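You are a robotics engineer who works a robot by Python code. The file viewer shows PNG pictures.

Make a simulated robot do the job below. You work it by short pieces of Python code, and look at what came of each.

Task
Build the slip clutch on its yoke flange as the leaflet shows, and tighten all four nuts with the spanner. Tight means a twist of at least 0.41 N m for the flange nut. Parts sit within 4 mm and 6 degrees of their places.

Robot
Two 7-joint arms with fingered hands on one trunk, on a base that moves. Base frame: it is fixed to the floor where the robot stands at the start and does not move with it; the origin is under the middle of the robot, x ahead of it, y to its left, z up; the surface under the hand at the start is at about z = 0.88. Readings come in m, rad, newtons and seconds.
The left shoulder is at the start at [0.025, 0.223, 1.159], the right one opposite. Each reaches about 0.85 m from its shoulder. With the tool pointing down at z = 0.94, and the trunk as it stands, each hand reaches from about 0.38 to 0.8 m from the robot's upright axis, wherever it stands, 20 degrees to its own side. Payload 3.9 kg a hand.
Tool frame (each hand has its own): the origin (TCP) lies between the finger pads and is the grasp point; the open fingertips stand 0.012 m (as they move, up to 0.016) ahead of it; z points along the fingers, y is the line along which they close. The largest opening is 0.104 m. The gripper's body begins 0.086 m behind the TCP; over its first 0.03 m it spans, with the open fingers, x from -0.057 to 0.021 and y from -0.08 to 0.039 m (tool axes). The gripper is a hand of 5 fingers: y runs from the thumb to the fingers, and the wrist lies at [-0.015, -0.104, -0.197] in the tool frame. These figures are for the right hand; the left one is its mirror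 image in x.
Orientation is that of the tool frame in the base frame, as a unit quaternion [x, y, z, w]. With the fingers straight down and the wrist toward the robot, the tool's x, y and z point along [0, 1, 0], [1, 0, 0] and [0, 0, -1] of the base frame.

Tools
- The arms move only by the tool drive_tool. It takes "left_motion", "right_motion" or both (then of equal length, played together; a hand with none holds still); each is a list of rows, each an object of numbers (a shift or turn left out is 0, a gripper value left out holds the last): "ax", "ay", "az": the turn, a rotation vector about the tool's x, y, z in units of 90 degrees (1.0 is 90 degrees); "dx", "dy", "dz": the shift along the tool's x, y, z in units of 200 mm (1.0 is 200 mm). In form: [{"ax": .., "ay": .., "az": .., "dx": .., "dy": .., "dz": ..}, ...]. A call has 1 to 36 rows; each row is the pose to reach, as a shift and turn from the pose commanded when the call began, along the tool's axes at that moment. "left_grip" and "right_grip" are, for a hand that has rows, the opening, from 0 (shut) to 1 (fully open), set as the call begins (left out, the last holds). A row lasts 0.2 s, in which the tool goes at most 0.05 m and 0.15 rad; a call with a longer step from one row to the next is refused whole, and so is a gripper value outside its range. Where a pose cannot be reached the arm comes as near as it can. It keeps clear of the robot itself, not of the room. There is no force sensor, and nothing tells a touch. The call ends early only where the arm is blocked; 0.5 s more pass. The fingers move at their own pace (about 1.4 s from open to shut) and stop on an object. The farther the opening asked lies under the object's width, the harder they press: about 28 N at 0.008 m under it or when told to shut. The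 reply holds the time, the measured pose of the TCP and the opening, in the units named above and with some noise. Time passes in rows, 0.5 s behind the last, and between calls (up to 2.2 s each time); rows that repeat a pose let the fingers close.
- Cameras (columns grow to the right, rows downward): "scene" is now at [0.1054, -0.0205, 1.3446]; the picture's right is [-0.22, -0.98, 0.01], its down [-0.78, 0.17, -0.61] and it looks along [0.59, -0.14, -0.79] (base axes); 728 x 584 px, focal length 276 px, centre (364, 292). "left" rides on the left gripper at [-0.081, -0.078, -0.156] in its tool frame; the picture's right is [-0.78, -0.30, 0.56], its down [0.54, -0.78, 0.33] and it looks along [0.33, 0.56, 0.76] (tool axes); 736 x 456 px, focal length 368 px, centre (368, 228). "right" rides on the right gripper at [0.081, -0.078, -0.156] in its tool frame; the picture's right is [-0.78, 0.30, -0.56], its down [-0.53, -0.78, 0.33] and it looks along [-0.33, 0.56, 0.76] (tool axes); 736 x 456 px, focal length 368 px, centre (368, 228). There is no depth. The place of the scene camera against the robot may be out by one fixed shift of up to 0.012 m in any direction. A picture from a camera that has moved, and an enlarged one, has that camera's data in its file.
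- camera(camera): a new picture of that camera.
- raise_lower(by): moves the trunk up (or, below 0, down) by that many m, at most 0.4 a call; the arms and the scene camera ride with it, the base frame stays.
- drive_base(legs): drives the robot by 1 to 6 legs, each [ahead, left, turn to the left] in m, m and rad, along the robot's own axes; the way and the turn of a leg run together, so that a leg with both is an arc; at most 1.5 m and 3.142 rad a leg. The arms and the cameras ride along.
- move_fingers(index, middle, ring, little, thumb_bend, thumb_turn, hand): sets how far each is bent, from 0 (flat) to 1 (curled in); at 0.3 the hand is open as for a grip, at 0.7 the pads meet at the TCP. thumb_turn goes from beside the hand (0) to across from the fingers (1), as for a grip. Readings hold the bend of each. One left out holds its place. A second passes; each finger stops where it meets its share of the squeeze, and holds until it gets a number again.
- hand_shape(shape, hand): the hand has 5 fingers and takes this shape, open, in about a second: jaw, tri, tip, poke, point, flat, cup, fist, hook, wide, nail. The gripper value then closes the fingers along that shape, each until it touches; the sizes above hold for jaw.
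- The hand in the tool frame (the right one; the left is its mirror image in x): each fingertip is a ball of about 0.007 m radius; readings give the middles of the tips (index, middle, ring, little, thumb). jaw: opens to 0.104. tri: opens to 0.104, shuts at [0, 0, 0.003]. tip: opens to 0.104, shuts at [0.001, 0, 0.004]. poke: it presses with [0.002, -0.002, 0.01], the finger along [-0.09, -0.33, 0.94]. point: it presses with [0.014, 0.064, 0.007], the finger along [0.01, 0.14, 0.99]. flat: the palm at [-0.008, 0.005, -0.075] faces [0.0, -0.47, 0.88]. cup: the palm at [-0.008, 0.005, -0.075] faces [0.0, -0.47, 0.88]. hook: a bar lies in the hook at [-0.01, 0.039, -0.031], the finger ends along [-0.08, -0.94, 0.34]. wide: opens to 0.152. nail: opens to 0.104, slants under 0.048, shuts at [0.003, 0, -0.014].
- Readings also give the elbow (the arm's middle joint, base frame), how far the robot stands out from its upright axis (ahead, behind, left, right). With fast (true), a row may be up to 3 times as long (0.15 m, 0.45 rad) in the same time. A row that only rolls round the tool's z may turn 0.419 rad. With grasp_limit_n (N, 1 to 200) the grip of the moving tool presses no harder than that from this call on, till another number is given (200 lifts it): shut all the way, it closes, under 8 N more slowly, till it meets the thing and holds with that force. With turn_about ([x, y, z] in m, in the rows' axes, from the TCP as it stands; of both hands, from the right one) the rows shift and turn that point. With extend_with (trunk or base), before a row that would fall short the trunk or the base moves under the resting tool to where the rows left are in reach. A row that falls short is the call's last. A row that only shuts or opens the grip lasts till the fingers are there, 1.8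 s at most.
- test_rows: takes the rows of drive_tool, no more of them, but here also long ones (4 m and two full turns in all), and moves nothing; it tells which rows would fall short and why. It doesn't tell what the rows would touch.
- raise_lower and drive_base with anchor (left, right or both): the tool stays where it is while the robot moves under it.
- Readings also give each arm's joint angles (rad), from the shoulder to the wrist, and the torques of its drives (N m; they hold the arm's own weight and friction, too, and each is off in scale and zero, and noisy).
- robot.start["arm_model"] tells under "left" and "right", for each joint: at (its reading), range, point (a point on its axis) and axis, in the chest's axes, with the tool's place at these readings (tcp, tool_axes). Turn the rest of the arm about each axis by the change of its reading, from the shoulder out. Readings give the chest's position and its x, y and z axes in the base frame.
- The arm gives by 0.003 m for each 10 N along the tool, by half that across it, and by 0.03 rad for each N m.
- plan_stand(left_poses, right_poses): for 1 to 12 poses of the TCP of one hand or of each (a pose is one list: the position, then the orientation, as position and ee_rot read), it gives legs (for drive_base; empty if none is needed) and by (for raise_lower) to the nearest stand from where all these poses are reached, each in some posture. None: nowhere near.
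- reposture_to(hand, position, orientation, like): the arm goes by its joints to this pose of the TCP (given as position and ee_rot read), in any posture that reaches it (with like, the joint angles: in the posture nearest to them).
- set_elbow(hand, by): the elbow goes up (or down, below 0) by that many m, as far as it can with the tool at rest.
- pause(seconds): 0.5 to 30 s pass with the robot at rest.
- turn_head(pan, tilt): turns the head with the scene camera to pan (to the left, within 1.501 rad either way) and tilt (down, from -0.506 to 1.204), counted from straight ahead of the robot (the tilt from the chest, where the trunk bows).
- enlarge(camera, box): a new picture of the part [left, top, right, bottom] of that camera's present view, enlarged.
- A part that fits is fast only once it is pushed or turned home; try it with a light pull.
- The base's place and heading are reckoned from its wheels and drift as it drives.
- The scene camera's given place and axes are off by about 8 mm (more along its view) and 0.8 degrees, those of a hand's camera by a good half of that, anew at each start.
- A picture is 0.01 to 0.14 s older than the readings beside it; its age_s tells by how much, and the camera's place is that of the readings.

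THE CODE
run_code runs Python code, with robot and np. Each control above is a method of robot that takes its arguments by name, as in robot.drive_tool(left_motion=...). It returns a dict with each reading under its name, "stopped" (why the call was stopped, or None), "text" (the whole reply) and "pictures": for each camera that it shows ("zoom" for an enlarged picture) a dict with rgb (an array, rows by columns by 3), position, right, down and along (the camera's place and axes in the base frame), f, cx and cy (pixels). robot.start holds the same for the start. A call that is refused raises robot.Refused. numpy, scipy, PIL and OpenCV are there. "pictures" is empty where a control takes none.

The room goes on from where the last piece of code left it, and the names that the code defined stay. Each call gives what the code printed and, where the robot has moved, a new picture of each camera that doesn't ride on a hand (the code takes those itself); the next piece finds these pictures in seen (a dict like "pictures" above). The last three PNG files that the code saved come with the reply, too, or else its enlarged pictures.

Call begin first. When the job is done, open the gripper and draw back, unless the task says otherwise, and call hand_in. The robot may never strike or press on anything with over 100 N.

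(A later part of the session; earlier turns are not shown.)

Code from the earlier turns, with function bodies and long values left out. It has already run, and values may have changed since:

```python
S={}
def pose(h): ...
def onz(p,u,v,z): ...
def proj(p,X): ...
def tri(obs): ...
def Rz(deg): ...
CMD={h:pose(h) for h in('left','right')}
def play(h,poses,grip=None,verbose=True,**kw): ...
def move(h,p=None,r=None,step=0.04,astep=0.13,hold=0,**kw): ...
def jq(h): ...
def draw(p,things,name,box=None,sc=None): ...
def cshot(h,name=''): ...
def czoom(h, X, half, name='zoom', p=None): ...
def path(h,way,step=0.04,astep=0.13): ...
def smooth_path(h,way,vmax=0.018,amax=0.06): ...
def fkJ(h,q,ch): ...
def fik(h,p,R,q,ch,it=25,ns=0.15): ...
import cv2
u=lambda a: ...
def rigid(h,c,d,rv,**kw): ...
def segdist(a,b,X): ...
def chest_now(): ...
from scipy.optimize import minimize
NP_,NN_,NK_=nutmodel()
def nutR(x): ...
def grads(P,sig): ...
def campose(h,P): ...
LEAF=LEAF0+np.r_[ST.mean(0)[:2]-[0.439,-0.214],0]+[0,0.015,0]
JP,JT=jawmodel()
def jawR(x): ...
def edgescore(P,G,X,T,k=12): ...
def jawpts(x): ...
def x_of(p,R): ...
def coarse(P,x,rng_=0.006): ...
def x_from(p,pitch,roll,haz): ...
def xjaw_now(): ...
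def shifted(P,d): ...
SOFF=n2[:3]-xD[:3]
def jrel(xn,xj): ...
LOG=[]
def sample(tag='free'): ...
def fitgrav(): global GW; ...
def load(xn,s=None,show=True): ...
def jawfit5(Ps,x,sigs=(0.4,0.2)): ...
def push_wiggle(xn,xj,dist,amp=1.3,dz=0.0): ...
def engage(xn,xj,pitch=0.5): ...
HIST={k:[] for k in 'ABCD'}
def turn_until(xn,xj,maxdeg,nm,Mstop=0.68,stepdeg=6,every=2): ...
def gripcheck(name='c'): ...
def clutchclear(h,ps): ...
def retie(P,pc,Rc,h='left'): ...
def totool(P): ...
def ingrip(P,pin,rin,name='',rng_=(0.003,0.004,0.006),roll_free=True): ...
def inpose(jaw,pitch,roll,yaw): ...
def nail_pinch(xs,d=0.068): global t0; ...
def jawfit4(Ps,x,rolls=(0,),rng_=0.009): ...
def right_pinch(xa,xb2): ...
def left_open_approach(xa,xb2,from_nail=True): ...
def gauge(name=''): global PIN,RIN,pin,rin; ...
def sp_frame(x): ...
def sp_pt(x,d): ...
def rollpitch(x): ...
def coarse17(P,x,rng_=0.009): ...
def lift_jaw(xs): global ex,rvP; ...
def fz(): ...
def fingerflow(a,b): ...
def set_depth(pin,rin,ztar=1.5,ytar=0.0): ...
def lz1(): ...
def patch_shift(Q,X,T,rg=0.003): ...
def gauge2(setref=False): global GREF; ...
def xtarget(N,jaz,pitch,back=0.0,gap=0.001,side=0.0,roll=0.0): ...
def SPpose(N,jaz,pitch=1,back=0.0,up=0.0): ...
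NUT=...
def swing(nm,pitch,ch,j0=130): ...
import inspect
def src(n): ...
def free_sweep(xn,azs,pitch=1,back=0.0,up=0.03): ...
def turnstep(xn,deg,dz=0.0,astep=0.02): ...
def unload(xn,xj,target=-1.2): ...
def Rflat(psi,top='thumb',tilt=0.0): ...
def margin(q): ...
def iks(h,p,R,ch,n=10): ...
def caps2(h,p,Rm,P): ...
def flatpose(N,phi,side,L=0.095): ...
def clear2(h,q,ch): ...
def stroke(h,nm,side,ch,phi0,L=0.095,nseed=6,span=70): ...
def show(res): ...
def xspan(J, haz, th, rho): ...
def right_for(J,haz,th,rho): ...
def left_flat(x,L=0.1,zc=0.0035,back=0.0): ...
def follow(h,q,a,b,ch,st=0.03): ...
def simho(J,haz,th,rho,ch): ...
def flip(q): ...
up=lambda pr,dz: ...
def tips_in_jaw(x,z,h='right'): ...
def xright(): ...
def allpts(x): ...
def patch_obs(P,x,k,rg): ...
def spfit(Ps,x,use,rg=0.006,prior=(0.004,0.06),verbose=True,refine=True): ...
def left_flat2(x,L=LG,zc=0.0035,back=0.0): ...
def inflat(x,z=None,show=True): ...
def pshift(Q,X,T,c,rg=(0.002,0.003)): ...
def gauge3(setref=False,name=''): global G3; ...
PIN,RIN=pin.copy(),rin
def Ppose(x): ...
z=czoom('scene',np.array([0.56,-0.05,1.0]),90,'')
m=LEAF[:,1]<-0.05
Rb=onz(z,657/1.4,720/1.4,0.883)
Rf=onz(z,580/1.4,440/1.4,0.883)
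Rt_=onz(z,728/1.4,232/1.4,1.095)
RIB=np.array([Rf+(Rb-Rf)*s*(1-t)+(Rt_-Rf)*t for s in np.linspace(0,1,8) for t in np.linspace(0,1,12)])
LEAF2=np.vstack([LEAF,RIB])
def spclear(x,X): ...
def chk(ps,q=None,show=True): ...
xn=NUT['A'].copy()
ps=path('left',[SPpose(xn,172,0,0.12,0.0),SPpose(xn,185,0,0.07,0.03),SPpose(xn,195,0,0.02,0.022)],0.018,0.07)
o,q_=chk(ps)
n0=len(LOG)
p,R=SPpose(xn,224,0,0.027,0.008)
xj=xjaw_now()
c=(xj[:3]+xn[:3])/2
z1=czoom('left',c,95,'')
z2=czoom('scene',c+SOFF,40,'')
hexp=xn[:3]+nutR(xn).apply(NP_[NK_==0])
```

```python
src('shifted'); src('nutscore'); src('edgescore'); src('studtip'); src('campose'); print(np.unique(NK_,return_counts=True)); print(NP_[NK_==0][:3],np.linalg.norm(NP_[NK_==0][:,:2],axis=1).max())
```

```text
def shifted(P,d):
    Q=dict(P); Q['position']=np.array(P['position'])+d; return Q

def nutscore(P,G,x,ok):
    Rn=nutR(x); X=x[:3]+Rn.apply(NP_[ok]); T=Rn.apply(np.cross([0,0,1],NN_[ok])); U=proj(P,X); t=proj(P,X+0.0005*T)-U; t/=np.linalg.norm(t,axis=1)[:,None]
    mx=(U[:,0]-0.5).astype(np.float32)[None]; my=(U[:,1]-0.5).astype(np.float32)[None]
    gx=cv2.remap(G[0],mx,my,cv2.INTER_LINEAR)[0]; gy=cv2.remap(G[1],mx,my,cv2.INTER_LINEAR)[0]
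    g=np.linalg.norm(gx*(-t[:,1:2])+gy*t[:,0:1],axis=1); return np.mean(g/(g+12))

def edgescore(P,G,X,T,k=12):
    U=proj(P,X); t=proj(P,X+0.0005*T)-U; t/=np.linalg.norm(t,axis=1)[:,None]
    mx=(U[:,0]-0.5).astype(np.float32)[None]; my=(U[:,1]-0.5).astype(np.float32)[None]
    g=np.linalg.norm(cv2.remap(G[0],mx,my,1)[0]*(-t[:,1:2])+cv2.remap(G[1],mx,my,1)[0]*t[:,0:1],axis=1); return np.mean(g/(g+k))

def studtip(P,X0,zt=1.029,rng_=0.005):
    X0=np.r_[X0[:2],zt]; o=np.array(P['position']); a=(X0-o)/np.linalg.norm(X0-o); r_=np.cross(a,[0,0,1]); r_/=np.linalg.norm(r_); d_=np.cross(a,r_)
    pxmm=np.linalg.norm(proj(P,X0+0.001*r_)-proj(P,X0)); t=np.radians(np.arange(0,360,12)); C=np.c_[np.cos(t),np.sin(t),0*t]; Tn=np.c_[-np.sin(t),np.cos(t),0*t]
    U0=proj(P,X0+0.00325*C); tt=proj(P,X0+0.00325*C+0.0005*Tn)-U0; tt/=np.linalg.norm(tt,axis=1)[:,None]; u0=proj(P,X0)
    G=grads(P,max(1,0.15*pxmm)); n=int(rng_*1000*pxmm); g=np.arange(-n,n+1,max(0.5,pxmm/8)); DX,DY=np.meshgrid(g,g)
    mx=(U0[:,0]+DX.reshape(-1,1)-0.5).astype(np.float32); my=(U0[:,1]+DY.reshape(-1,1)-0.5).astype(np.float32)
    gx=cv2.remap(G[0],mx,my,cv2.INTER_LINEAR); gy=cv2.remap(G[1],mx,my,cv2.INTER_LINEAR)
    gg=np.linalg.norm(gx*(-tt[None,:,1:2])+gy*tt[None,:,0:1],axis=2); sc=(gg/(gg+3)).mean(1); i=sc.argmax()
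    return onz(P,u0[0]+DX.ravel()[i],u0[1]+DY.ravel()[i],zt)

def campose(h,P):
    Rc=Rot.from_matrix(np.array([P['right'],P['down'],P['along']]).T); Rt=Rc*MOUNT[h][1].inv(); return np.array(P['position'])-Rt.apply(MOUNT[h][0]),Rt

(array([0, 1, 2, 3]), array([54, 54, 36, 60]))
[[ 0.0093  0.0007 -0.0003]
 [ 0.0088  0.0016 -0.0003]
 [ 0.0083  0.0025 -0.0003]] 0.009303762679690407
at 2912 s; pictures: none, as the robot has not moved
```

```python
OK0=(NK_==0); t_=np.radians(np.arange(0,360,20)); C18=np.c_[np.cos(t_),np.sin(t_),0*t_]; T18=np.c_[-np.sin(t_),np.cos(t_),0*t_]
def nutmodel(x):
    return np.vstack([x[:3]+nutR(x).apply(NP_[OK0]),np.r_[x[:2],1.029]+0.00325*C18]),np.vstack([nutR(x).apply(np.cross([0,0,1],NN_[OK0])),T18])
def grid_score(P,G,X,T,D,k=12):
    U=proj(P,X); t=proj(P,X+0.0005*T)-U; t/=np.linalg.norm(t,axis=1)[:,None]
    mx=(U[None,:,0]+D[:,:1]-0.5).astype(np.float32); my=(U[None,:,1]+D[:,1:]-0.5).astype(np.float32)
    g=np.linalg.norm(cv2.remap(G[0],mx,my,1)*(-t[None,:,1:2])+cv2.remap(G[1],mx,my,1)*t[None,:,0:1],axis=2); return (g/(g+k)).mean(1)
def nut_in(P,xn,rng_=0.005,arng=30):
    r_,d_=np.array(P['right']),np.array(P['down']); u0=proj(P,xn[:3]); pxmm=np.linalg.norm(proj(P,xn[:3]+0.001*r_)-u0)
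    yel=np.clip(cv2.GaussianBlur(P['rgb'].astype(np.float32)@np.array([0.3,1.0,-1.3],np.float32),(0,0),1),0,60); Y=proj(P,xn[:3]+0.0068*C18)
    g=np.arange(-rng_,rng_+1e-9,0.00025)*1000*pxmm; D=np.array(np.meshgrid(g,g)).reshape(2,-1).T; G=grads(P,max(1,0.25*pxmm))
    ys=0.002*cv2.remap(yel,(Y[None,:,0]+D[:,:1]-0.5).astype(np.float32),(Y[None,:,1]+D[:,1:]-0.5).astype(np.float32),1).mean(1); best=(-1,)
    for da in np.arange(-arng,arng+0.1,3):
        x=xn+[0,0,0,np.radians(da),0,0]; s=grid_score(P,G,*nutmodel(x),D)+ys; i=s.argmax()
        if s[i]>best[0]: best=(s[i],x,D[i])
    x=best[1]; d0=(best[2][0]*r_+best[2][1]*d_)/pxmm/1000; G=grads(P,max(1,0.14*pxmm))
    def f(v):
        X,T=nutmodel(x+[0,0,0,v[2]*0.02,0,0]); return -edgescore(P,G,X+d0+1.5e-4*(v[0]*r_+v[1]*d_),T)
    r=minimize(f,np.zeros(3),method='Nelder-Mead',options=dict(initial_simplex=np.vstack([np.zeros(3),np.eye(3)]),xatol=0.03,fatol=1e-5))
    return d0+1.5e-4*(r.x[0]*r_+r.x[1]*d_),x[3]+r.x[2]*0.02,-r.fun
GTF=np.array([-0.0041,0.004]); LOFF=np.zeros(3)
def jawfit6(Ps,x,sigs=(0.4,0.2)):
    x=np.array(x,float); sc=np.array([5e-4,5e-4,7e-4,0.02,0.03,0.03]); pc,Rc=campose('left',Ps[0]); Ri=Rc.inv().as_matrix()
    def pen(y):
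        a,b,n=sp_frame(y); o=Ri@(y[:3]-0.0045*b-pc); at_=Ri@a; g=o-at_*o[0]/at_[0]; return 0.006*(((g[1:]-GTF)/[0.001,0.002])**2).sum()
    for sg in sigs:
        Gs=[grads(P,max(1,sg*np.linalg.norm(proj(P,x[:3]+0.001*np.array(P['right']))-proj(P,x[:3])))) for P in Ps]
        def f(v):
            y=x+v*sc; X=jawpts(y); T=jawR(y).apply(JT); return -np.mean([edgescore(P,G,X,T) for P,G in zip(Ps,Gs)])+pen(y)
        s=minimize(f,np.zeros(6),method='Nelder-Mead',options=dict(initial_simplex=np.vstack([np.zeros(6),np.eye(6)]),xatol=0.03,fatol=2e-5)); x=x+s.x*sc
    return x
def relpose2(xn,names=('a','b'),upd_in=True,rng_=0.004,quiet=False,arng=30):
    global PIN,RIN,z1,z2
    xj=xjaw_now(); c=(xj[:3]+xn[:3])/2
    z1=czoom('left',c,105,''); z2=czoom('scene',c+SOFF,50,''); z2=shifted(z2,-SOFF)
    d1,a1,s1=nut_in(z1,xn,0.005,arng); n1=xn.copy(); n1[3]=a1; d2,a2,s2=nut_in(z2,n1,0.006,6)
    n1[3]=0.8*a1+0.2*a2; z1=shifted(z1,-d1); z2=shifted(z2,-d2); SOFF[:]+=0.5*d2
    pc,Rc=campose('left',z1); xj=x_of(pc+Rc.apply(PIN),Rc*RIN)
    cs=[coarse(P,xj,rng_) for P in (z1,z2)]; X,e=tri([(P,*proj(P,c_[1])) for P,c_ in zip((z1,z2),cs)])
    x=jawfit6([z1,z2],np.r_[X,xj[3:]]); s=[edgescore(P,grads(P,1.2),jawpts(x),jawR(x).apply(JT)) for P in (z1,z2)]
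    ja=np.degrees(x[3])%360; d=Rz(-ja).apply(x[:3]-n1[:3]); mis=(ja-np.degrees(n1[3])+30)%60-30; pr=rollpitch(x)
    if not quiet: print(f'corner {np.degrees(n1[3])%60:.1f} ({np.degrees(a1-a2):+.1f}; {s1:.2f} {s2:.2f}; d {(d1*1000).round(1)}) | jaw az {ja:.1f} mis {mis:.1f} along {d[0]*1000:.1f} side {d[1]*1000:.1f} gap {(x[2]+0.0015-n1[2])*1000:.1f} pitch {pr[0]} roll {pr[1]} sc {np.round(s,2)}')
    pi_,ri_=inflat(x,z1,show=not quiet)
    if upd_in and min(s)>0.4: PIN,RIN=pi_,ri_
    if names[0]:
        hexp=nutmodel(n1)[0]; draw(z1,[hexp,jawpts(x)],names[0],sc=1); uu=proj(z2,c); draw(z2,[hexp,jawpts(x)],names[1],box=[uu[0]-160,uu[1]-100,uu[0]+160,uu[1]+100])
    return n1,x
relpose=relpose2
xn,xj=relpose(xn); xn,xj=relpose(xn)
```

```text
corner 45.0 (-0.7; 0.66 0.63; d [-1.2 -1.1 -1. ]) | jaw az 223.0 mis -2.0 along -29.8 side -0.2 gap 11.9 pitch 1.6 roll -1.4 sc [0.66 0.63]
  in hand: jaw [-101.9    1.7    7.4] grip y 0.5 z 4.6 | jaw up -2.2 roll -7.4 yaw 4.3
corner 44.9 (+0.4; 0.67 0.62; d [-1.2 -1.1 -1. ]) | jaw az 223.2 mis -1.7 along -29.9 side 0.1 gap 12.0 pitch 1.6 roll -1.5 sc [0.68 0.63]
  in hand: jaw [-101.8    1.6    7.2] grip y 0.4 z 4.9 | jaw up -2.2 roll -7.4 yaw 4.0
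at 2912 s; pictures: a.png, b.png
```

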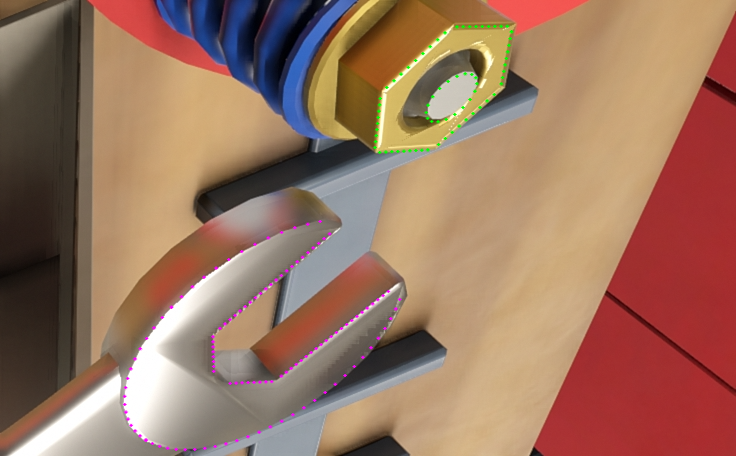

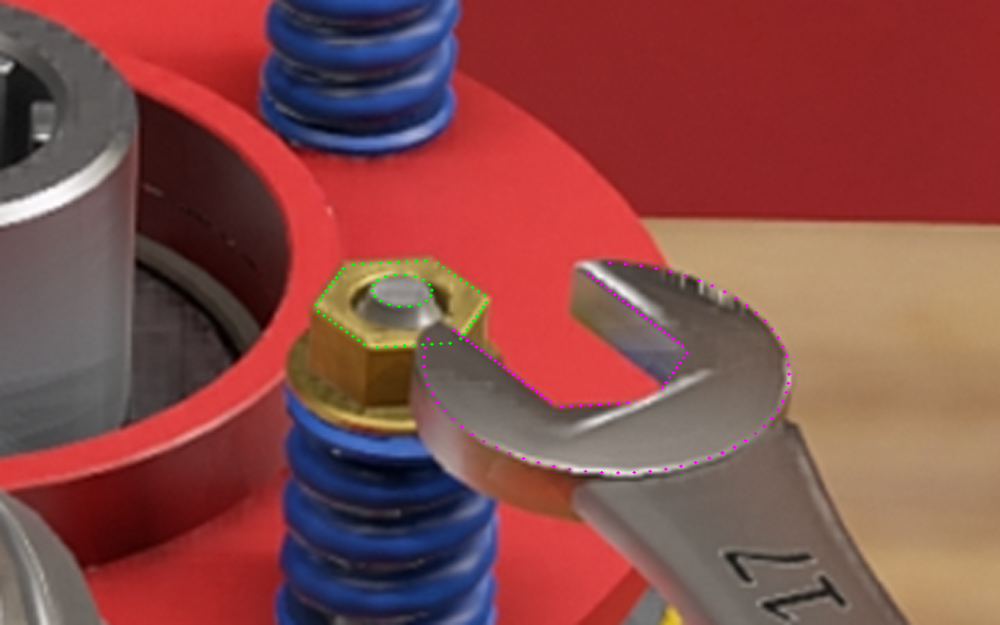

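```python
def servo(xn,x,back,gap,pitch=0.5,gain=1.0,dj=-1.0,side=-0.0003,step=0.006,rot=True,roll=0.0):
    ja=np.degrees(x[3]); ja-=(ja-np.degrees(xn[3])+30)%60-30; ja+=dj
    xt=x_from(np.r_[xn[:2],xn[2]-0.0015+gap]-back*u(ja)+side*u(ja+90),-pitch,roll,ja-16.2)
    rv=(jawR(xt)*jawR(x).inv()).as_rotvec()*(gain if rot else 0); d=(xt[:3]-x[:3])*gain
    return rigid('left',x[:3],d,rv,step=step,astep=0.04,verbose=False)
xn,xj,ok=engage(xn,xj); print(ok); gauge3()
```

```text
corner 45.6 (-0.1; 0.66 0.68; d [-0.2 -1.  -1.1]) | jaw az 224.3 mis -1.3 along -19.3 side -1.0 gap 1.1 pitch -0.4 roll 0.6 sc [0.69 0.59]
  in hand: jaw [-101.7    0.7    5.4] grip y -0.2 z 3.8 | jaw up -2.1 roll -6.8 yaw 3.6
corner 45.9 (+0.9; 0.68 0.68; d [ 0.1 -0.6 -0.7]) | jaw az 223.3 mis -2.6 along -12.1 side -0.7 gap 1.4 pitch -0.7 roll 0.4 sc [0.68 0.62]
  in hand: jaw [-101.7    1.2    7. ] grip y -0.2 z 3.7 | jaw up -2.3 roll -7.1 yaw 4.6
   LOAD -0.04 +-0.10 N m  (radial 0.2 N, fz 0.1, grip moment -0.02)
corner 45.2 (-0.4; 0.61 0.68; d [-0.6 -0.4 -0.4]) | jaw az 224.9 mis -0.3 along -5.2 side -0.2 gap 2.0 pitch 0.2 roll 0.9 sc [0.69 0.63]
  in hand: jaw [-101.7   -0.     5.8] grip y -0.3 z 4.6 | jaw up -1.7 roll -6.7 yaw 3.4
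   LOAD -0.01 +-0.10 N m  (radial 0.2 N, fz 0.1, grip moment 0.02)
corner 44.8 (-0.2; 0.68 0.66; d [-0.4 -0.5 -0.5]) | jaw az 224.3 mis -0.5 along 0.8 side 0.1 gap 2.3 pitch 0.6 roll 0.8 sc [0.71 0.62]
  in hand: jaw [-101.6   -0.3    6. ] grip y -0.3 z 4.0 | jaw up -1.5 roll -7.1 yaw 3.9
   LOAD 0.05 +-0.09 N m  (radial 0.0 N, fz -0.2, grip moment 0.03)
True
  SLIP letters along -0.86 out 0.62 | 17 along -1.19 out 4.10 | at grip out -0.43 | sc 0.59 0.41 tips y [ 7.2  5.9 -6.2] t 2919.0
at 2919 s; pictures: scene, a.png, b.png
```

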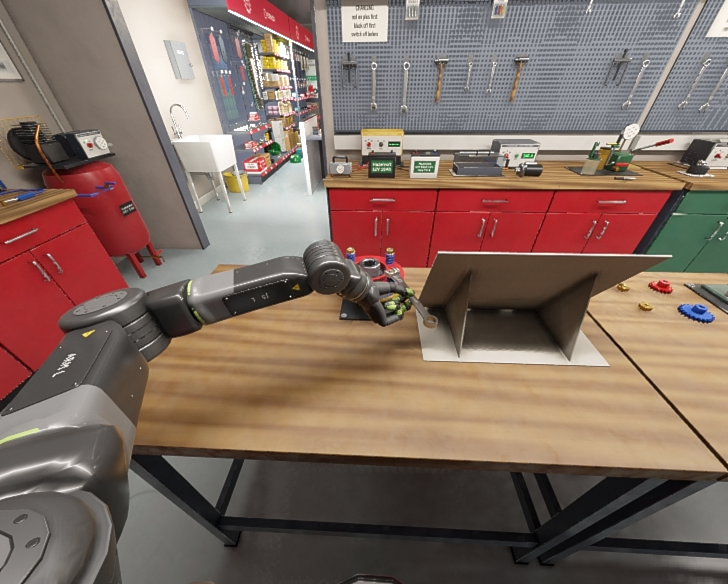

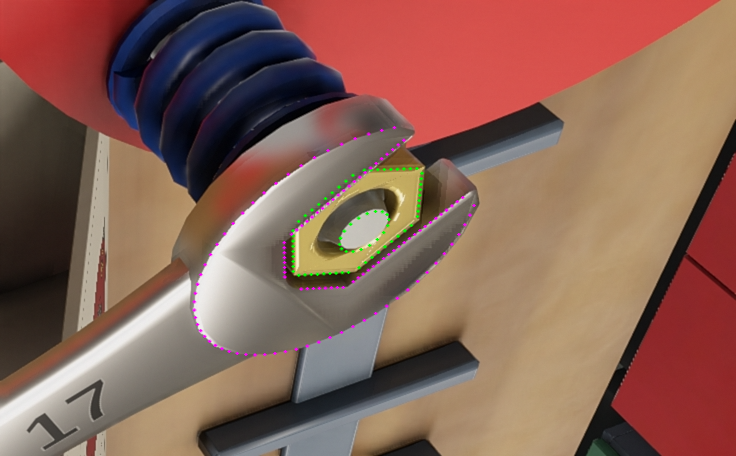

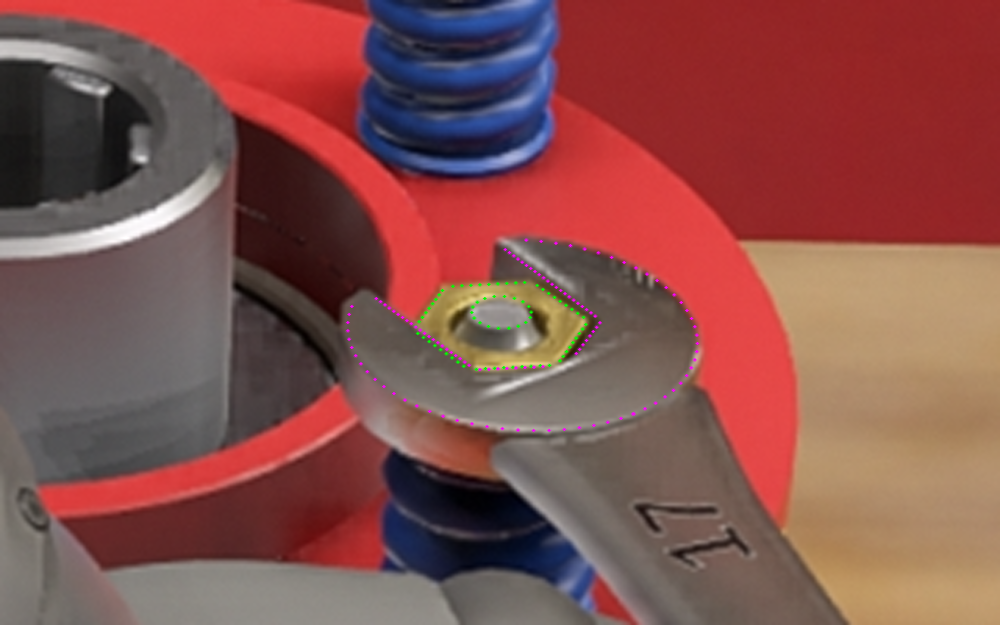

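```python
def turn2(xn,xj,jend,nm,Mstop=0.72,stepdeg=5,every=2,maxsteps=99):
    k=0; Ms=[]; ja=np.degrees(xj[3])%360
    while ja>jend+0.8 and k<maxsteps:
        s=min(stepdeg,ja-jend); gap=xj[2]+0.0015-xn[2]
        turnstep(xn,-s,dz=-0.0005 if (gap>0.0018 and k%every==0) else 0); ja-=s; k+=1
        M,rad=load(xn,show=False); Ms.append(round(float(M),2)); stop=np.mean(Ms[-2:])>Mstop or M>0.95
        if k%every==0 or stop or ja<=jend+0.8 or k==maxsteps:
            c0=xn[3]; xn,xj=relpose(xn+[0,0,0,-np.radians(s*every*0.8),0,0],arng=15); xn[3]=xn[3]%np.radians(60); d=jrel(xn,xj); ja=np.degrees(xj[3])%360
            dc=(np.degrees(c0-xn[3])+20)%60-20; TURN[nm]+=dc; xn[2]-=0.0015*dc/360; dl,d7=gauge3(); HIST[nm].append((round(TURN[nm]),Ms[-every:]))
            print(f'--- turned {TURN[nm]:.0f} deg, load {Ms[-every:]} radial {rad:.1f}')
            if d[0]<-0.0025 or xj[2]+0.0015-xn[2]>0.0038 or abs(dl[1]-(d7[1]-dl[1])*0.3)>2.5: stop=True
        if stop: print('STOP'); break
    return xn,xj,Ms
TURN={'A':0.0,'B':0.0,'C':26.5,'D':110.0}; HIST['A']=[]; xn[3]=np.radians(45.2)
xn,xj,Ms=turn2(xn,xj,176,'A',maxsteps=4)
```

```text
corner 36.7 (-0.8; 0.68 0.69; d [-0.6 -0.3 -0.3]) | jaw az 214.8 mis -1.9 along -0.4 side 0.1 gap 2.4 pitch 0.9 roll 0.1 sc [0.72 0.62]
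  in hand: jaw [-101.6   -1.3    5.6] grip y -0.0 z 4.6 | jaw up -0.7 roll -7.8 yaw 3.3
  SLIP letters along -1.02 out 0.87 | 17 along -1.45 out 5.04 | at grip out -0.38 | sc 0.62 0.35 tips y [ 5.9  5.9 -6.9] t 2921.9
--- turned 9 deg, load [0.22, 0.18] radial -0.4
corner 27.4 (+0.8; 0.67 0.69; d [-0.8 -1.  -1.2]) | jaw az 205.6 mis -1.8 along -0.5 side 0.2 gap 2.5 pitch 1.5 roll 0.4 sc [0.71 0.61]
  in hand: jaw [-101.5   -1.8    4. ] grip y 0.0 z 4.5 | jaw up -0.5 roll -7.3 yaw 2.5
  SLIP letters along -0.93 out 0.74 | 17 along -1.38 out 4.56 | at grip out -0.40 | sc 0.61 0.32 tips y [ 5.9  5.9 -6.9] t 2924.5
--- turned 18 deg, load [0.17, 0.24] radial -1.5
at 2925 s; pictures: scene, a.png, b.png
```

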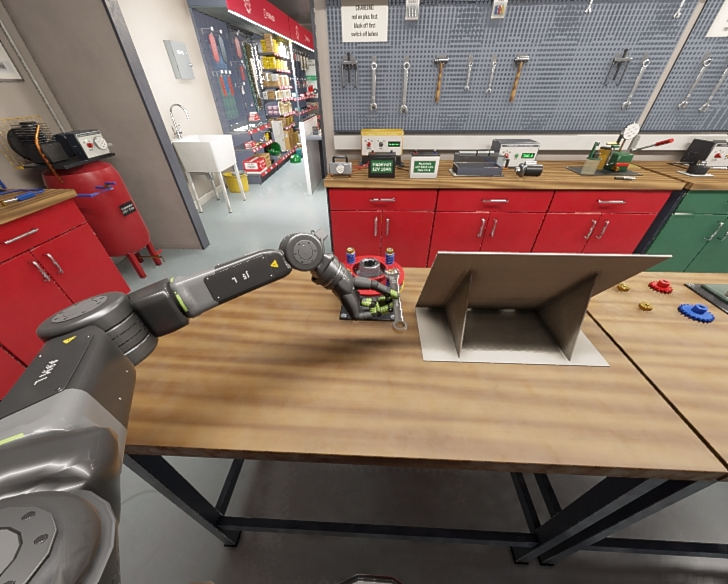

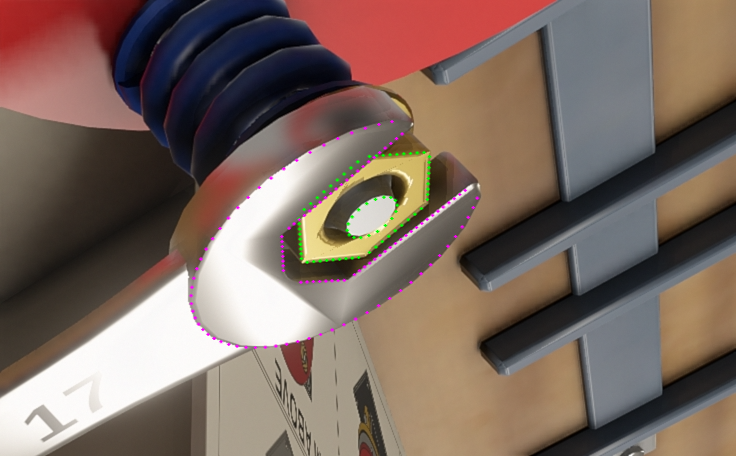

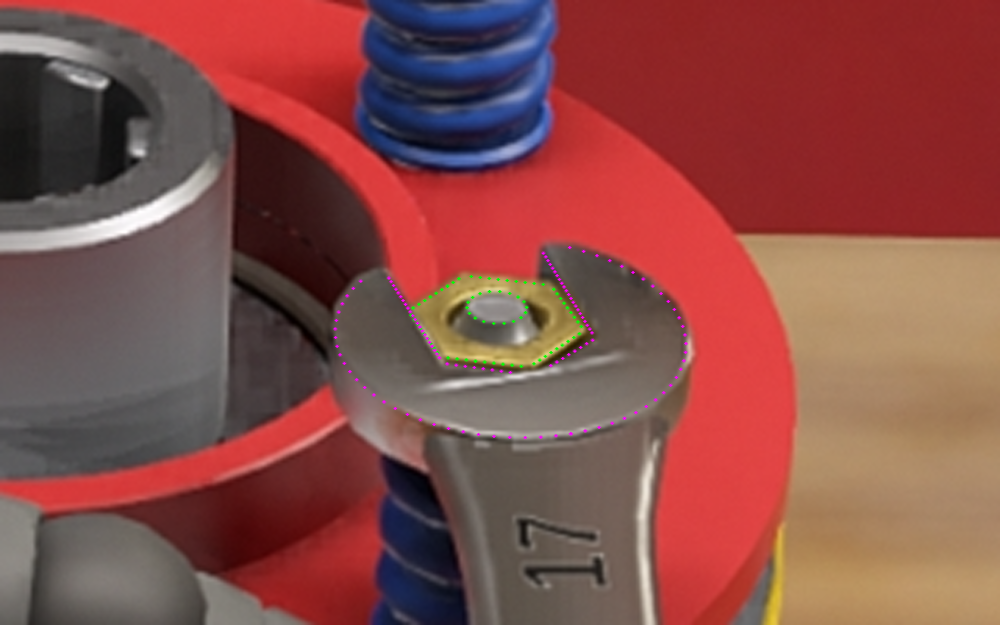

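```python
s_=inspect.getsource(turn2).replace("gap>0.0018","gap>0.0032"); exec(s_); TURN2SRC=s_
xn,xj,Ms=turn2(xn,xj,176,'A')
p,R=pose('left'); z=czoom('scene',p+[-0.03,-0.04,0],60,'c')
```

```text
corner 19.0 (+2.6; 0.69 0.65; d [ 0.2 -1.  -0.9]) | jaw az 196.0 mis -2.9 along -0.5 side 0.6 gap 2.8 pitch 1.7 roll 0.5 sc [0.72 0.61]
  in hand: jaw [-101.3   -2.2    2.5] grip y 0.1 z 4.3 | jaw up -0.2 roll -7.1 yaw 1.7
  SLIP letters along -1.13 out 0.75 | 17 along -1.51 out 4.28 | at grip out -0.31 | sc 0.57 0.42 tips y [ 5.9  5.9 -6.9] t 2927.1
--- turned 26 deg, load [0.22, 0.12] radial 0.0
corner 6.6 (-1.5; 0.62 0.67; d [-1.3 -0.3 -1.1]) | jaw az 186.1 mis -0.5 along -0.7 side 0.1 gap 2.4 pitch 1.5 roll 0.1 sc [0.67 0.6 ]
  in hand: jaw [-101.5   -2.1    3.4] grip y -0.1 z 5.0 | jaw up -0.3 roll -7.5 yaw 1.8
  SLIP letters along -0.97 out 0.82 | 17 along -1.42 out 4.67 | at grip out -0.33 | sc 0.57 0.40 tips y [ 5.9  5.9 -6.9] t 2929.9
--- turned 39 deg, load [0.2, 0.23] radial -2.0
corner 58.9 (+0.6; 0.67 0.68; d [-1.1  0.1 -0.8]) | jaw az 175.6 mis -3.4 along -0.7 side -0.3 gap 2.2 pitch 0.8 roll -0.6 sc [0.66 0.57]
  in hand: jaw [-101.6   -0.6    5.5] grip y -0.0 z 5.4 | jaw up -1.1 roll -8.0 yaw 2.8
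  SLIP letters along -0.99 out 0.61 | 17 along -1.42 out 4.36 | at grip out -0.52 | sc 0.51 0.38 tips y [ 5.9  6.4 -6.9] t 2932.5
--- turned 46 deg, load [0.28, 0.37] radial -1.4
at 2932 s; pictures: scene, a.png, b.png, c.png
```

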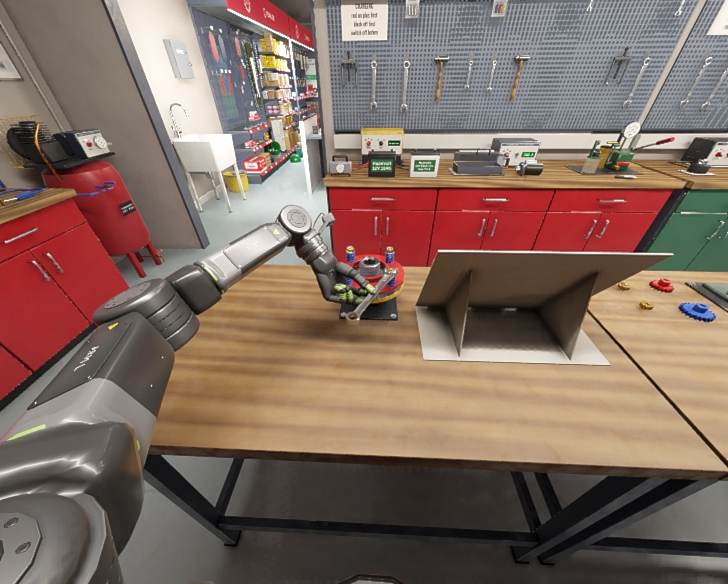

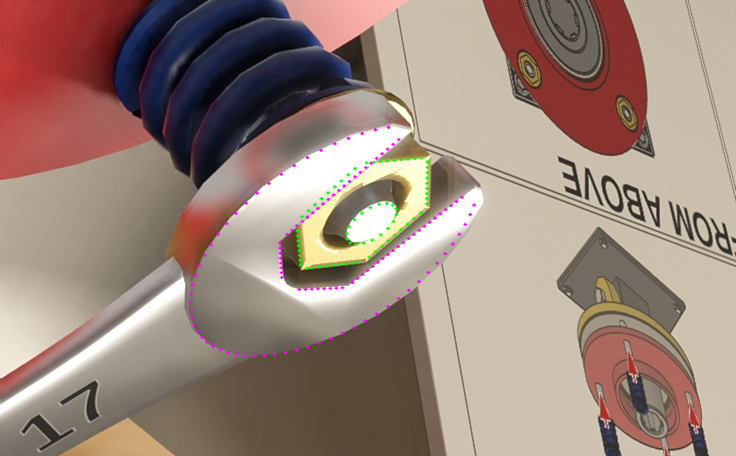

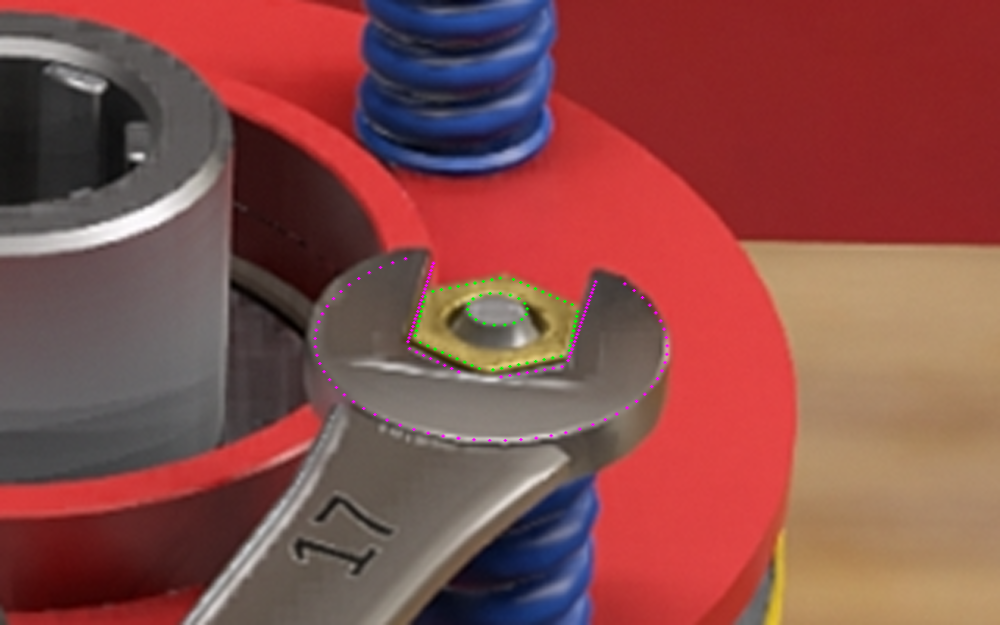

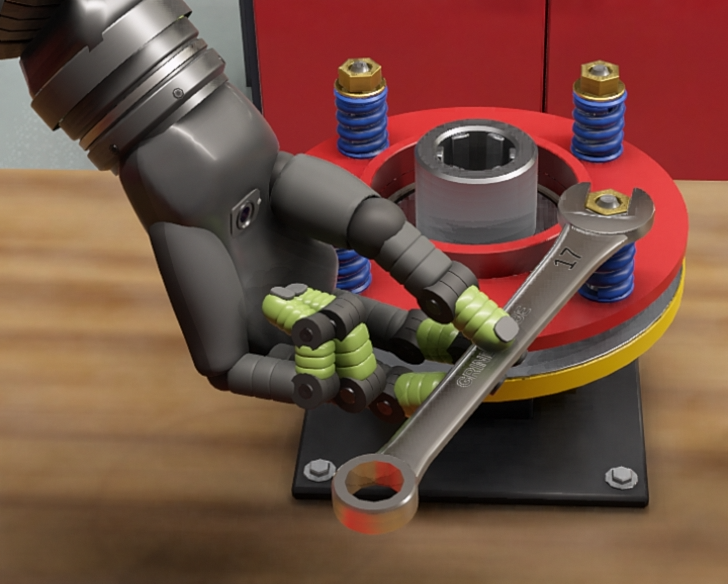

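```python
P=cshot('left',''); draw(P,[np.array([NUT['D'][:3]])],'a',sc=1.4);
pc,Rc=pose('left'); print((Rc.inv().apply(NUT['D'][:3]-pc)*1000).round(1))
chk([CMD['left']]);
for ja in (173,171,169): chk([SPpose(xn,ja,0)])
```

```text
[-53.3  10.7 -96. ]
err 0.0 margin 0.47 clutch 0.008 leaflet 0.120 table 0.102 spanner-leaflet 0.073
err 0.0 margin 0.41 clutch 0.006 leaflet 0.123 table 0.103 spanner-leaflet 0.074
err 0.0 margin 0.37 clutch 0.004 leaflet 0.125 table 0.103 spanner-leaflet 0.074
err 0.0 margin 0.33 clutch 0.003 leaflet 0.128 table 0.103 spanner-leaflet 0.074
at 2932 s; pictures: a.png
```

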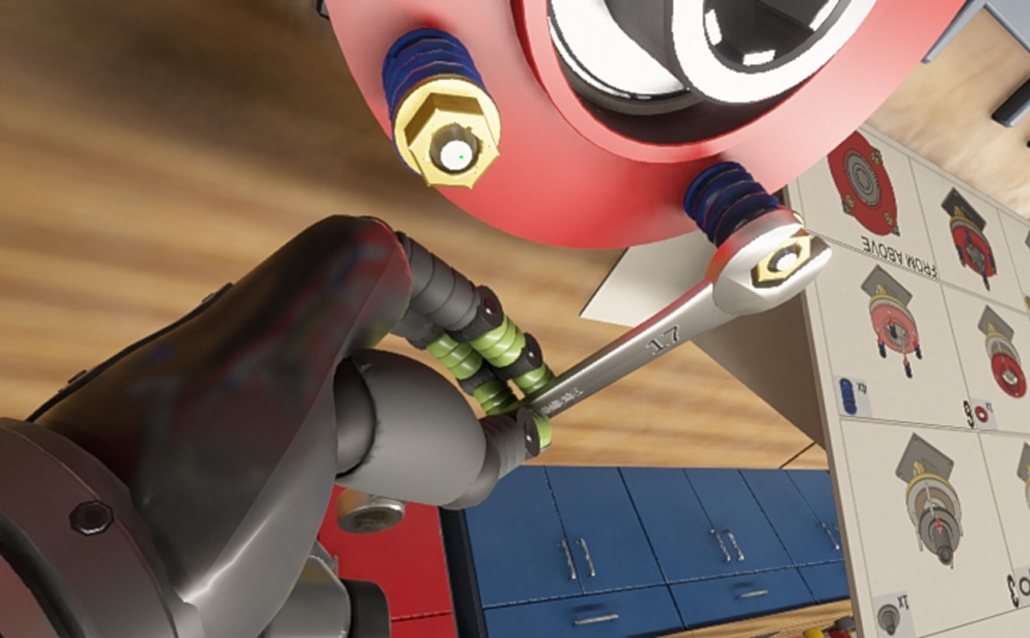

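```python
xn,xj,Ms=turn2(xn,xj,172,'A',every=1)
def unload2(xn,xj,n=2):
    for k in range(5):
        turnstep(xn,+1.2,astep=0.008); M,rad=load(xn,show=False); print(f'  unload: M {M:.2f}')
        if k+1>=n and M<0.13: break
    return relpose(xn,names=('',''),arng=6)
xn,xj=unload2(xn,xj)
def withdraw2(xn,xj,back=0.024):
    ja=np.degrees(xj[3]); p,R=CMD['left']
    play('left',smooth_path('left',[(p-0.008*u(ja),R)],0.004),verbose=False); M,rad=load(xn); 
    if abs(rad)>5: print('stuck'); return False
    play('left',smooth_path('left',[(p-back*u(ja),R)],0.008),verbose=False); sample(); gauge3(); return True
withdraw2(xn,xj); xn,xj=relpose(xn,arng=6)
```

```text
corner 55.6 (+0.9; 0.68 0.69; d [-0.8 -0.1 -0.7]) | jaw az 172.7 mis -2.9 along -0.5 side 0.1 gap 2.5 pitch 1.3 roll 0.2 sc [0.68 0.58]
  in hand: jaw [-101.6   -1.4    3.1] grip y 0.1 z 4.8 | jaw up -0.7 roll -7.3 yaw 1.8
  SLIP letters along -0.87 out 0.62 | 17 along -1.24 out 3.76 | at grip out -0.33 | sc 0.54 0.39 tips y [ 5.9  6.4 -6.9] t 2933.6
--- turned 50 deg, load [0.46] radial -2.4
  unload: M 0.20
  unload: M 0.10
corner 56.3 (+1.6; 0.66 0.69; d [-0.7 -0.3 -0.8]) | jaw az 173.6 mis -2.7 along -1.3 side -0.1 gap 2.4 pitch 1.4 roll 0.1 sc [0.67 0.58]
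  in hand: jaw [-101.6   -1.9    5.5] grip y -0.0 z 5.1 | jaw up -0.4 roll -7.9 yaw 3.0
   LOAD -0.02 +-0.09 N m  (radial 0.1 N, fz -0.1, grip moment -0.05)
  SLIP letters along -1.51 out 1.30 | 17 along -2.06 out 7.11 | at grip out -0.44 | sc 0.52 0.37 tips y [ 5.9  7.5 -6.9] t 2937.5
corner 56.2 (-0.2; 0.72 0.66; d [-0.8 -0.1 -0.7]) | jaw az 173.8 mis -2.4 along -26.2 side -1.1 gap 5.3 pitch 2.4 roll 0.0 sc [0.68 0.54]
  in hand: jaw [-101.3   -3.1    5.1] grip y 0.2 z 5.4 | jaw up 0.4 roll -7.6 yaw 2.6
at 2937 s; pictures: scene, a.png, b.png
```

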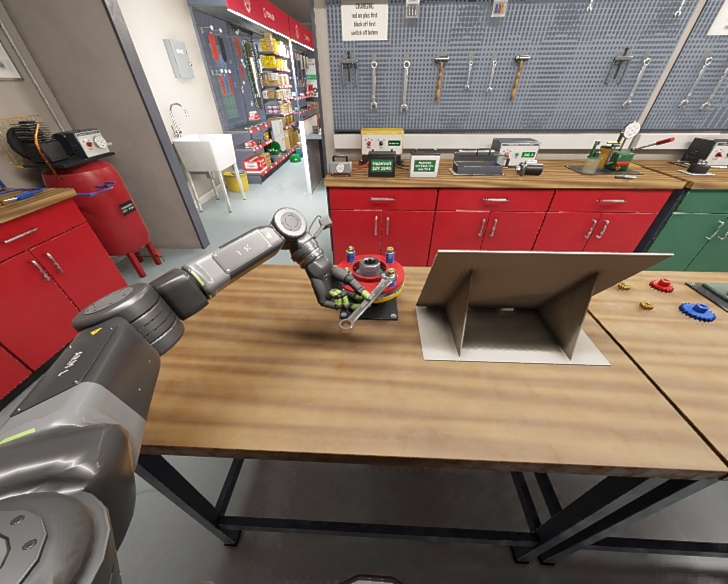

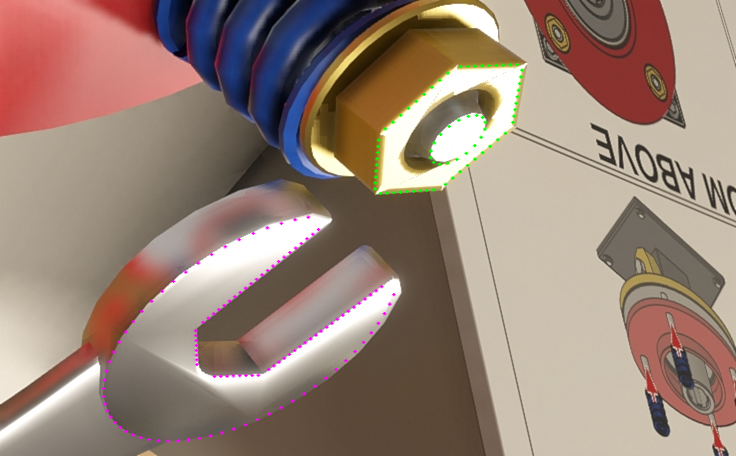

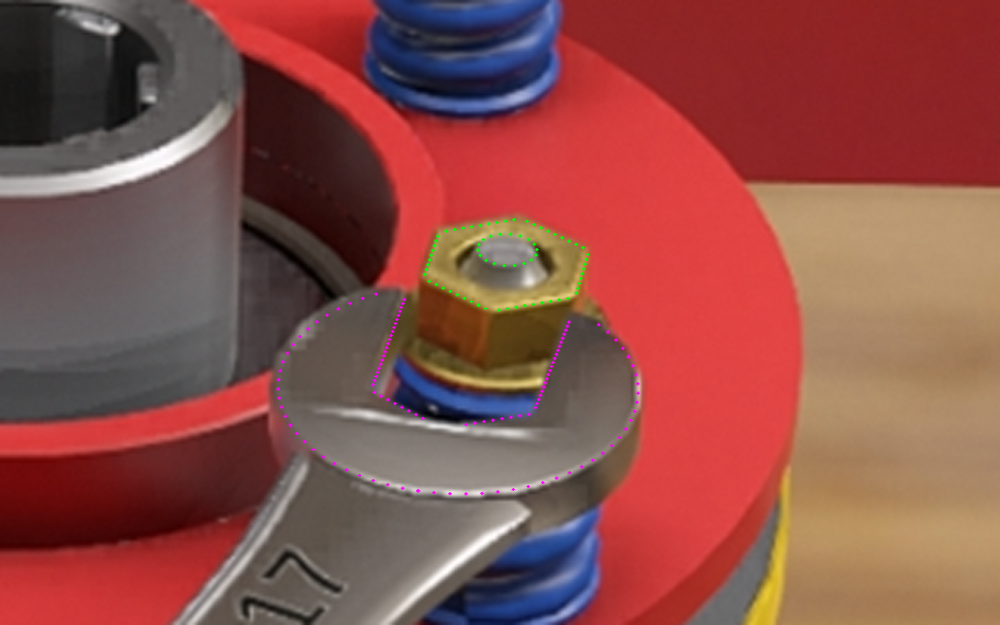

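```python
def swing_back(xn,ja0,ja1,back=0.026,up=0.004,n=5):
    for a in np.linspace(ja0,ja1,n+1)[1:]:
        p,R=SPpose(xn,a,0.3,back,up); move('left',p,R,step=0.012,astep=0.08,verbose=False); sample()
        if S['stopped']: print('stopped'); return
chk([SPpose(xn,a,0,0.025,0.003) for a in (200,220,235)])
swing_back(xn,174,223,n=4); xn,xj=relpose(xn,arng=6,names=('',''))
swing_back(xn,223,235,back=0.024,up=0.003,n=2); fitgrav(); gauge3(); xn,xj=relpose(xn,arng=6,names=('a',''))
cshot('left','b'); z=czoom('scene',np.array([0.56,-0.1,1.02]),60,'c')
```

```text
err 0.0 margin 0.59 clutch 0.059 leaflet 0.031 table 0.107 spanner-leaflet 0.018
corner 56.4 (-1.7; 0.68 0.65; d [-1.4 -0.5 -0.5]) | jaw az 222.4 mis -14.0 along -28.5 side -0.1 gap 6.2 pitch -0.2 roll -0.8 sc [0.72 0.6 ]
  in hand: jaw [-101.4   -3.6    5.2] grip y 0.1 z 5.0 | jaw up 0.6 roll -8.2 yaw 2.9
68 samples; leave-one-out rms [0.407 0.406 0.156 0.231 0.062 0.077 0.034] friction [ 0.091 -0.116  0.029 -0.047 -0.032  0.018 -0.017]
  SLIP letters along -1.62 out 1.45 | 17 along -2.29 out 8.02 | at grip out -0.53 | sc 0.52 0.36 tips y [ 5.9  7.5 -6.9] t 2943.8
corner 56.7 (+1.0; 0.65 0.65; d [-0.6 -0.2 -0. ]) | jaw az 234.7 mis -2.0 along -25.9 side 1.7 gap 5.6 pitch 0.2 roll 0.3 sc [0.63 0.6 ]
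  in hand: jaw [-101.2   -4.3    4.2] grip y 0.3 z 3.7 | jaw up 1.2 roll -7.6 yaw 3.1
at 2944 s; pictures: scene, a.png, b.png, c.png
```

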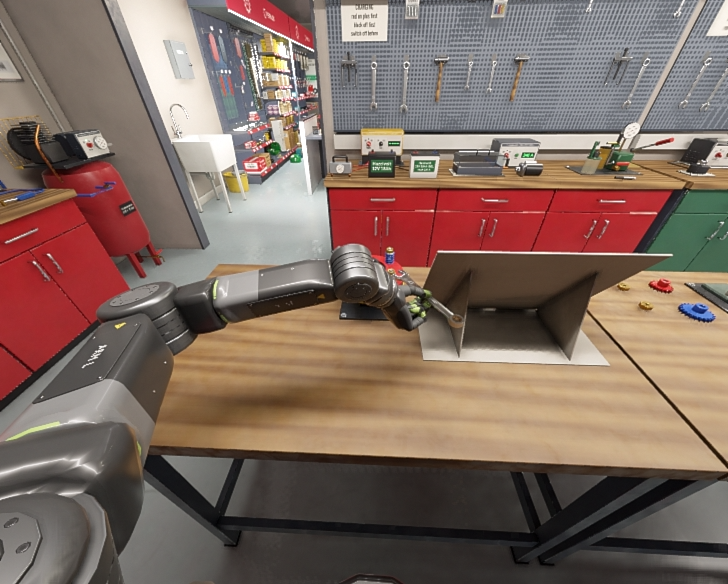

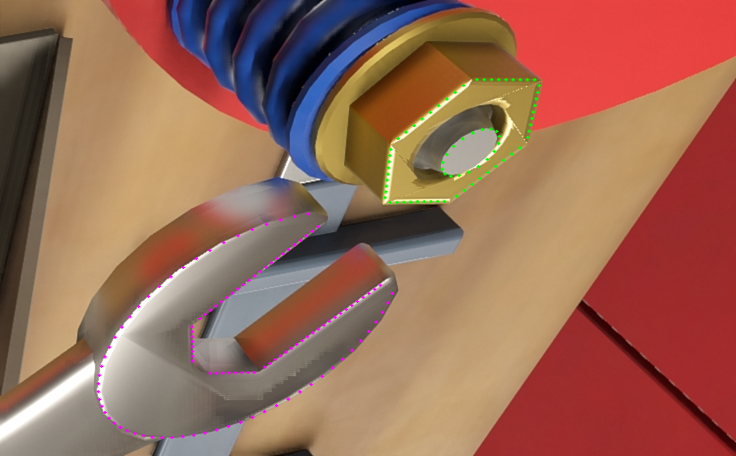

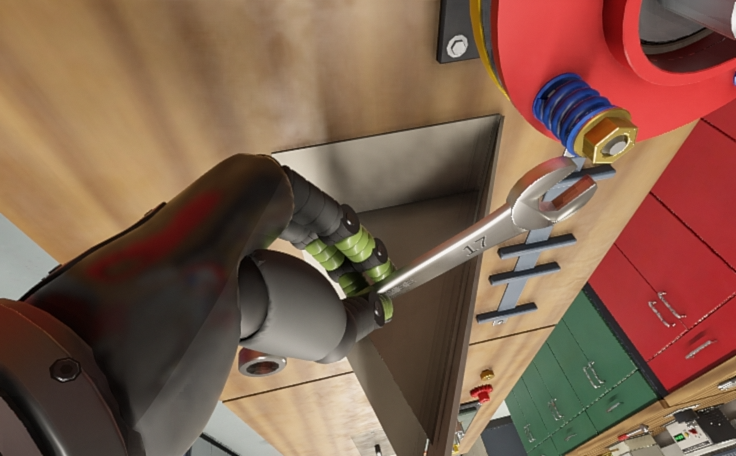

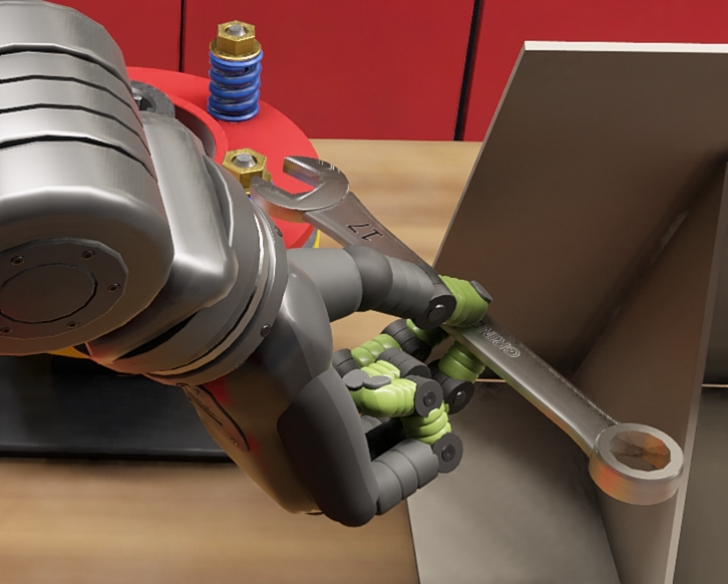

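```python
def engage2(xn,xj,pitch=0.3,gap=0.0014):
    rp=lambda nm=('',''): relpose(xn,names=nm,arng=6)
    servo(xn,xj,0.0195,gap,pitch=pitch); sample(); xn,xj=rp()
    for att in range(4):
        for k in range(2):
            d=jrel(xn,xj); mis=(np.degrees(xj[3]-xn[3])+30)%60-30
            if abs(d[1]+0.0002)<0.0008 and abs(xj[2]+0.0015-xn[2]-gap)<0.0008 and abs(mis+1.0)<2.2: break
            servo(xn,xj,0.0185,gap,pitch=pitch,rot=abs(mis+1.0)>1.8); xn,xj=rp()
        servo(xn,xj,0.0130,gap,rot=False,step=0.006); xn,xj=rp(); M,rad=load(xn); d=jrel(xn,xj)
        if d[0]>-0.0148 and abs(d[1]+0.0002)<0.0011: break
        print('blocked'); p,R=CMD['left']; move('left',p-0.0065*u(np.degrees(xj[3])),step=0.007,verbose=False); xn,xj=rp()
    else: return xn,xj,False
    for k in range(5):
        d=jrel(xn,xj)
        if d[0]>-0.0008: break
        if rad>5: print('pushing too hard'); break
        lag=max(0,rad)*0.0008; g=xj[2]+0.0015-xn[2]
        push_wiggle(xn,xj,max(0.0005,min(0.007,0.0005-d[0])-lag),dz=-np.clip(g-0.001,0,0.0008)); xn,xj=rp(('a','b')); M,rad=load(xn)
    return xn,xj,jrel(xn,xj)[0]>-0.0015
xn,xj,ok=engage2(xn,xj); print(ok); gauge3()
```

```text
corner 56.5 (-0.1; 0.63 0.65; d [ 0.6 -1.3 -1.7]) | jaw az 235.6 mis -0.9 along -19.0 side -0.8 gap 1.6 pitch -0.3 roll -0.2 sc [0.61 0.61]
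  in hand: jaw [-101.3   -3.9    5. ] grip y 0.5 z 4.1 | jaw up 1.0 roll -7.8 yaw 3.2
corner 57.0 (+0.4; 0.67 0.66; d [ 0.  -1.8 -2. ]) | jaw az 235.9 mis -1.1 along -13.5 side 0.3 gap 2.0 pitch 0.3 roll 0.2 sc [0.64 0.64]
  in hand: jaw [-101.1   -5.4    4. ] grip y 0.1 z 3.9 | jaw up 1.6 roll -7.5 yaw 2.8
   LOAD -0.05 +-0.11 N m  (radial 0.0 N, fz 0.2, grip moment -0.01)
corner 55.9 (-2.1; 0.69 0.67; d [ 1.2 -0.7 -1.1]) | jaw az 236.5 mis 0.6 along -5.6 side 0.4 gap 1.1 pitch 0.2 roll -0.1 sc [0.64 0.62]
  in hand: jaw [-101.    -5.7    3.4] grip y -0.2 z 4.5 | jaw up 1.6 roll -7.8 yaw 2.2
   LOAD -0.04 +-0.10 N m  (radial 0.1 N, fz -0.1, grip moment -0.08)
corner 55.9 (-0.8; 0.74 0.68; d [-0.4 -0.9 -0.9]) | jaw az 235.6 mis -0.4 along -0.7 side 0.0 gap 1.6 pitch 0.5 roll -0.3 sc [0.67 0.64]
  in hand: jaw [-101.1   -5.3    5.2] grip y 0.3 z 4.3 | jaw up 1.7 roll -7.8 yaw 3.3
   LOAD 0.03 +-0.10 N m  (radial -0.3 N, fz -0.2, grip moment -0.00)
True
  SLIP letters along -2.03 out 2.11 | 17 along -2.69 out 9.52 | at grip out -0.11 | sc 0.53 0.34 tips y [ 5.9  7.  -6.9] t 2950.9
at 2951 s; pictures: scene, a.png, b.png
```

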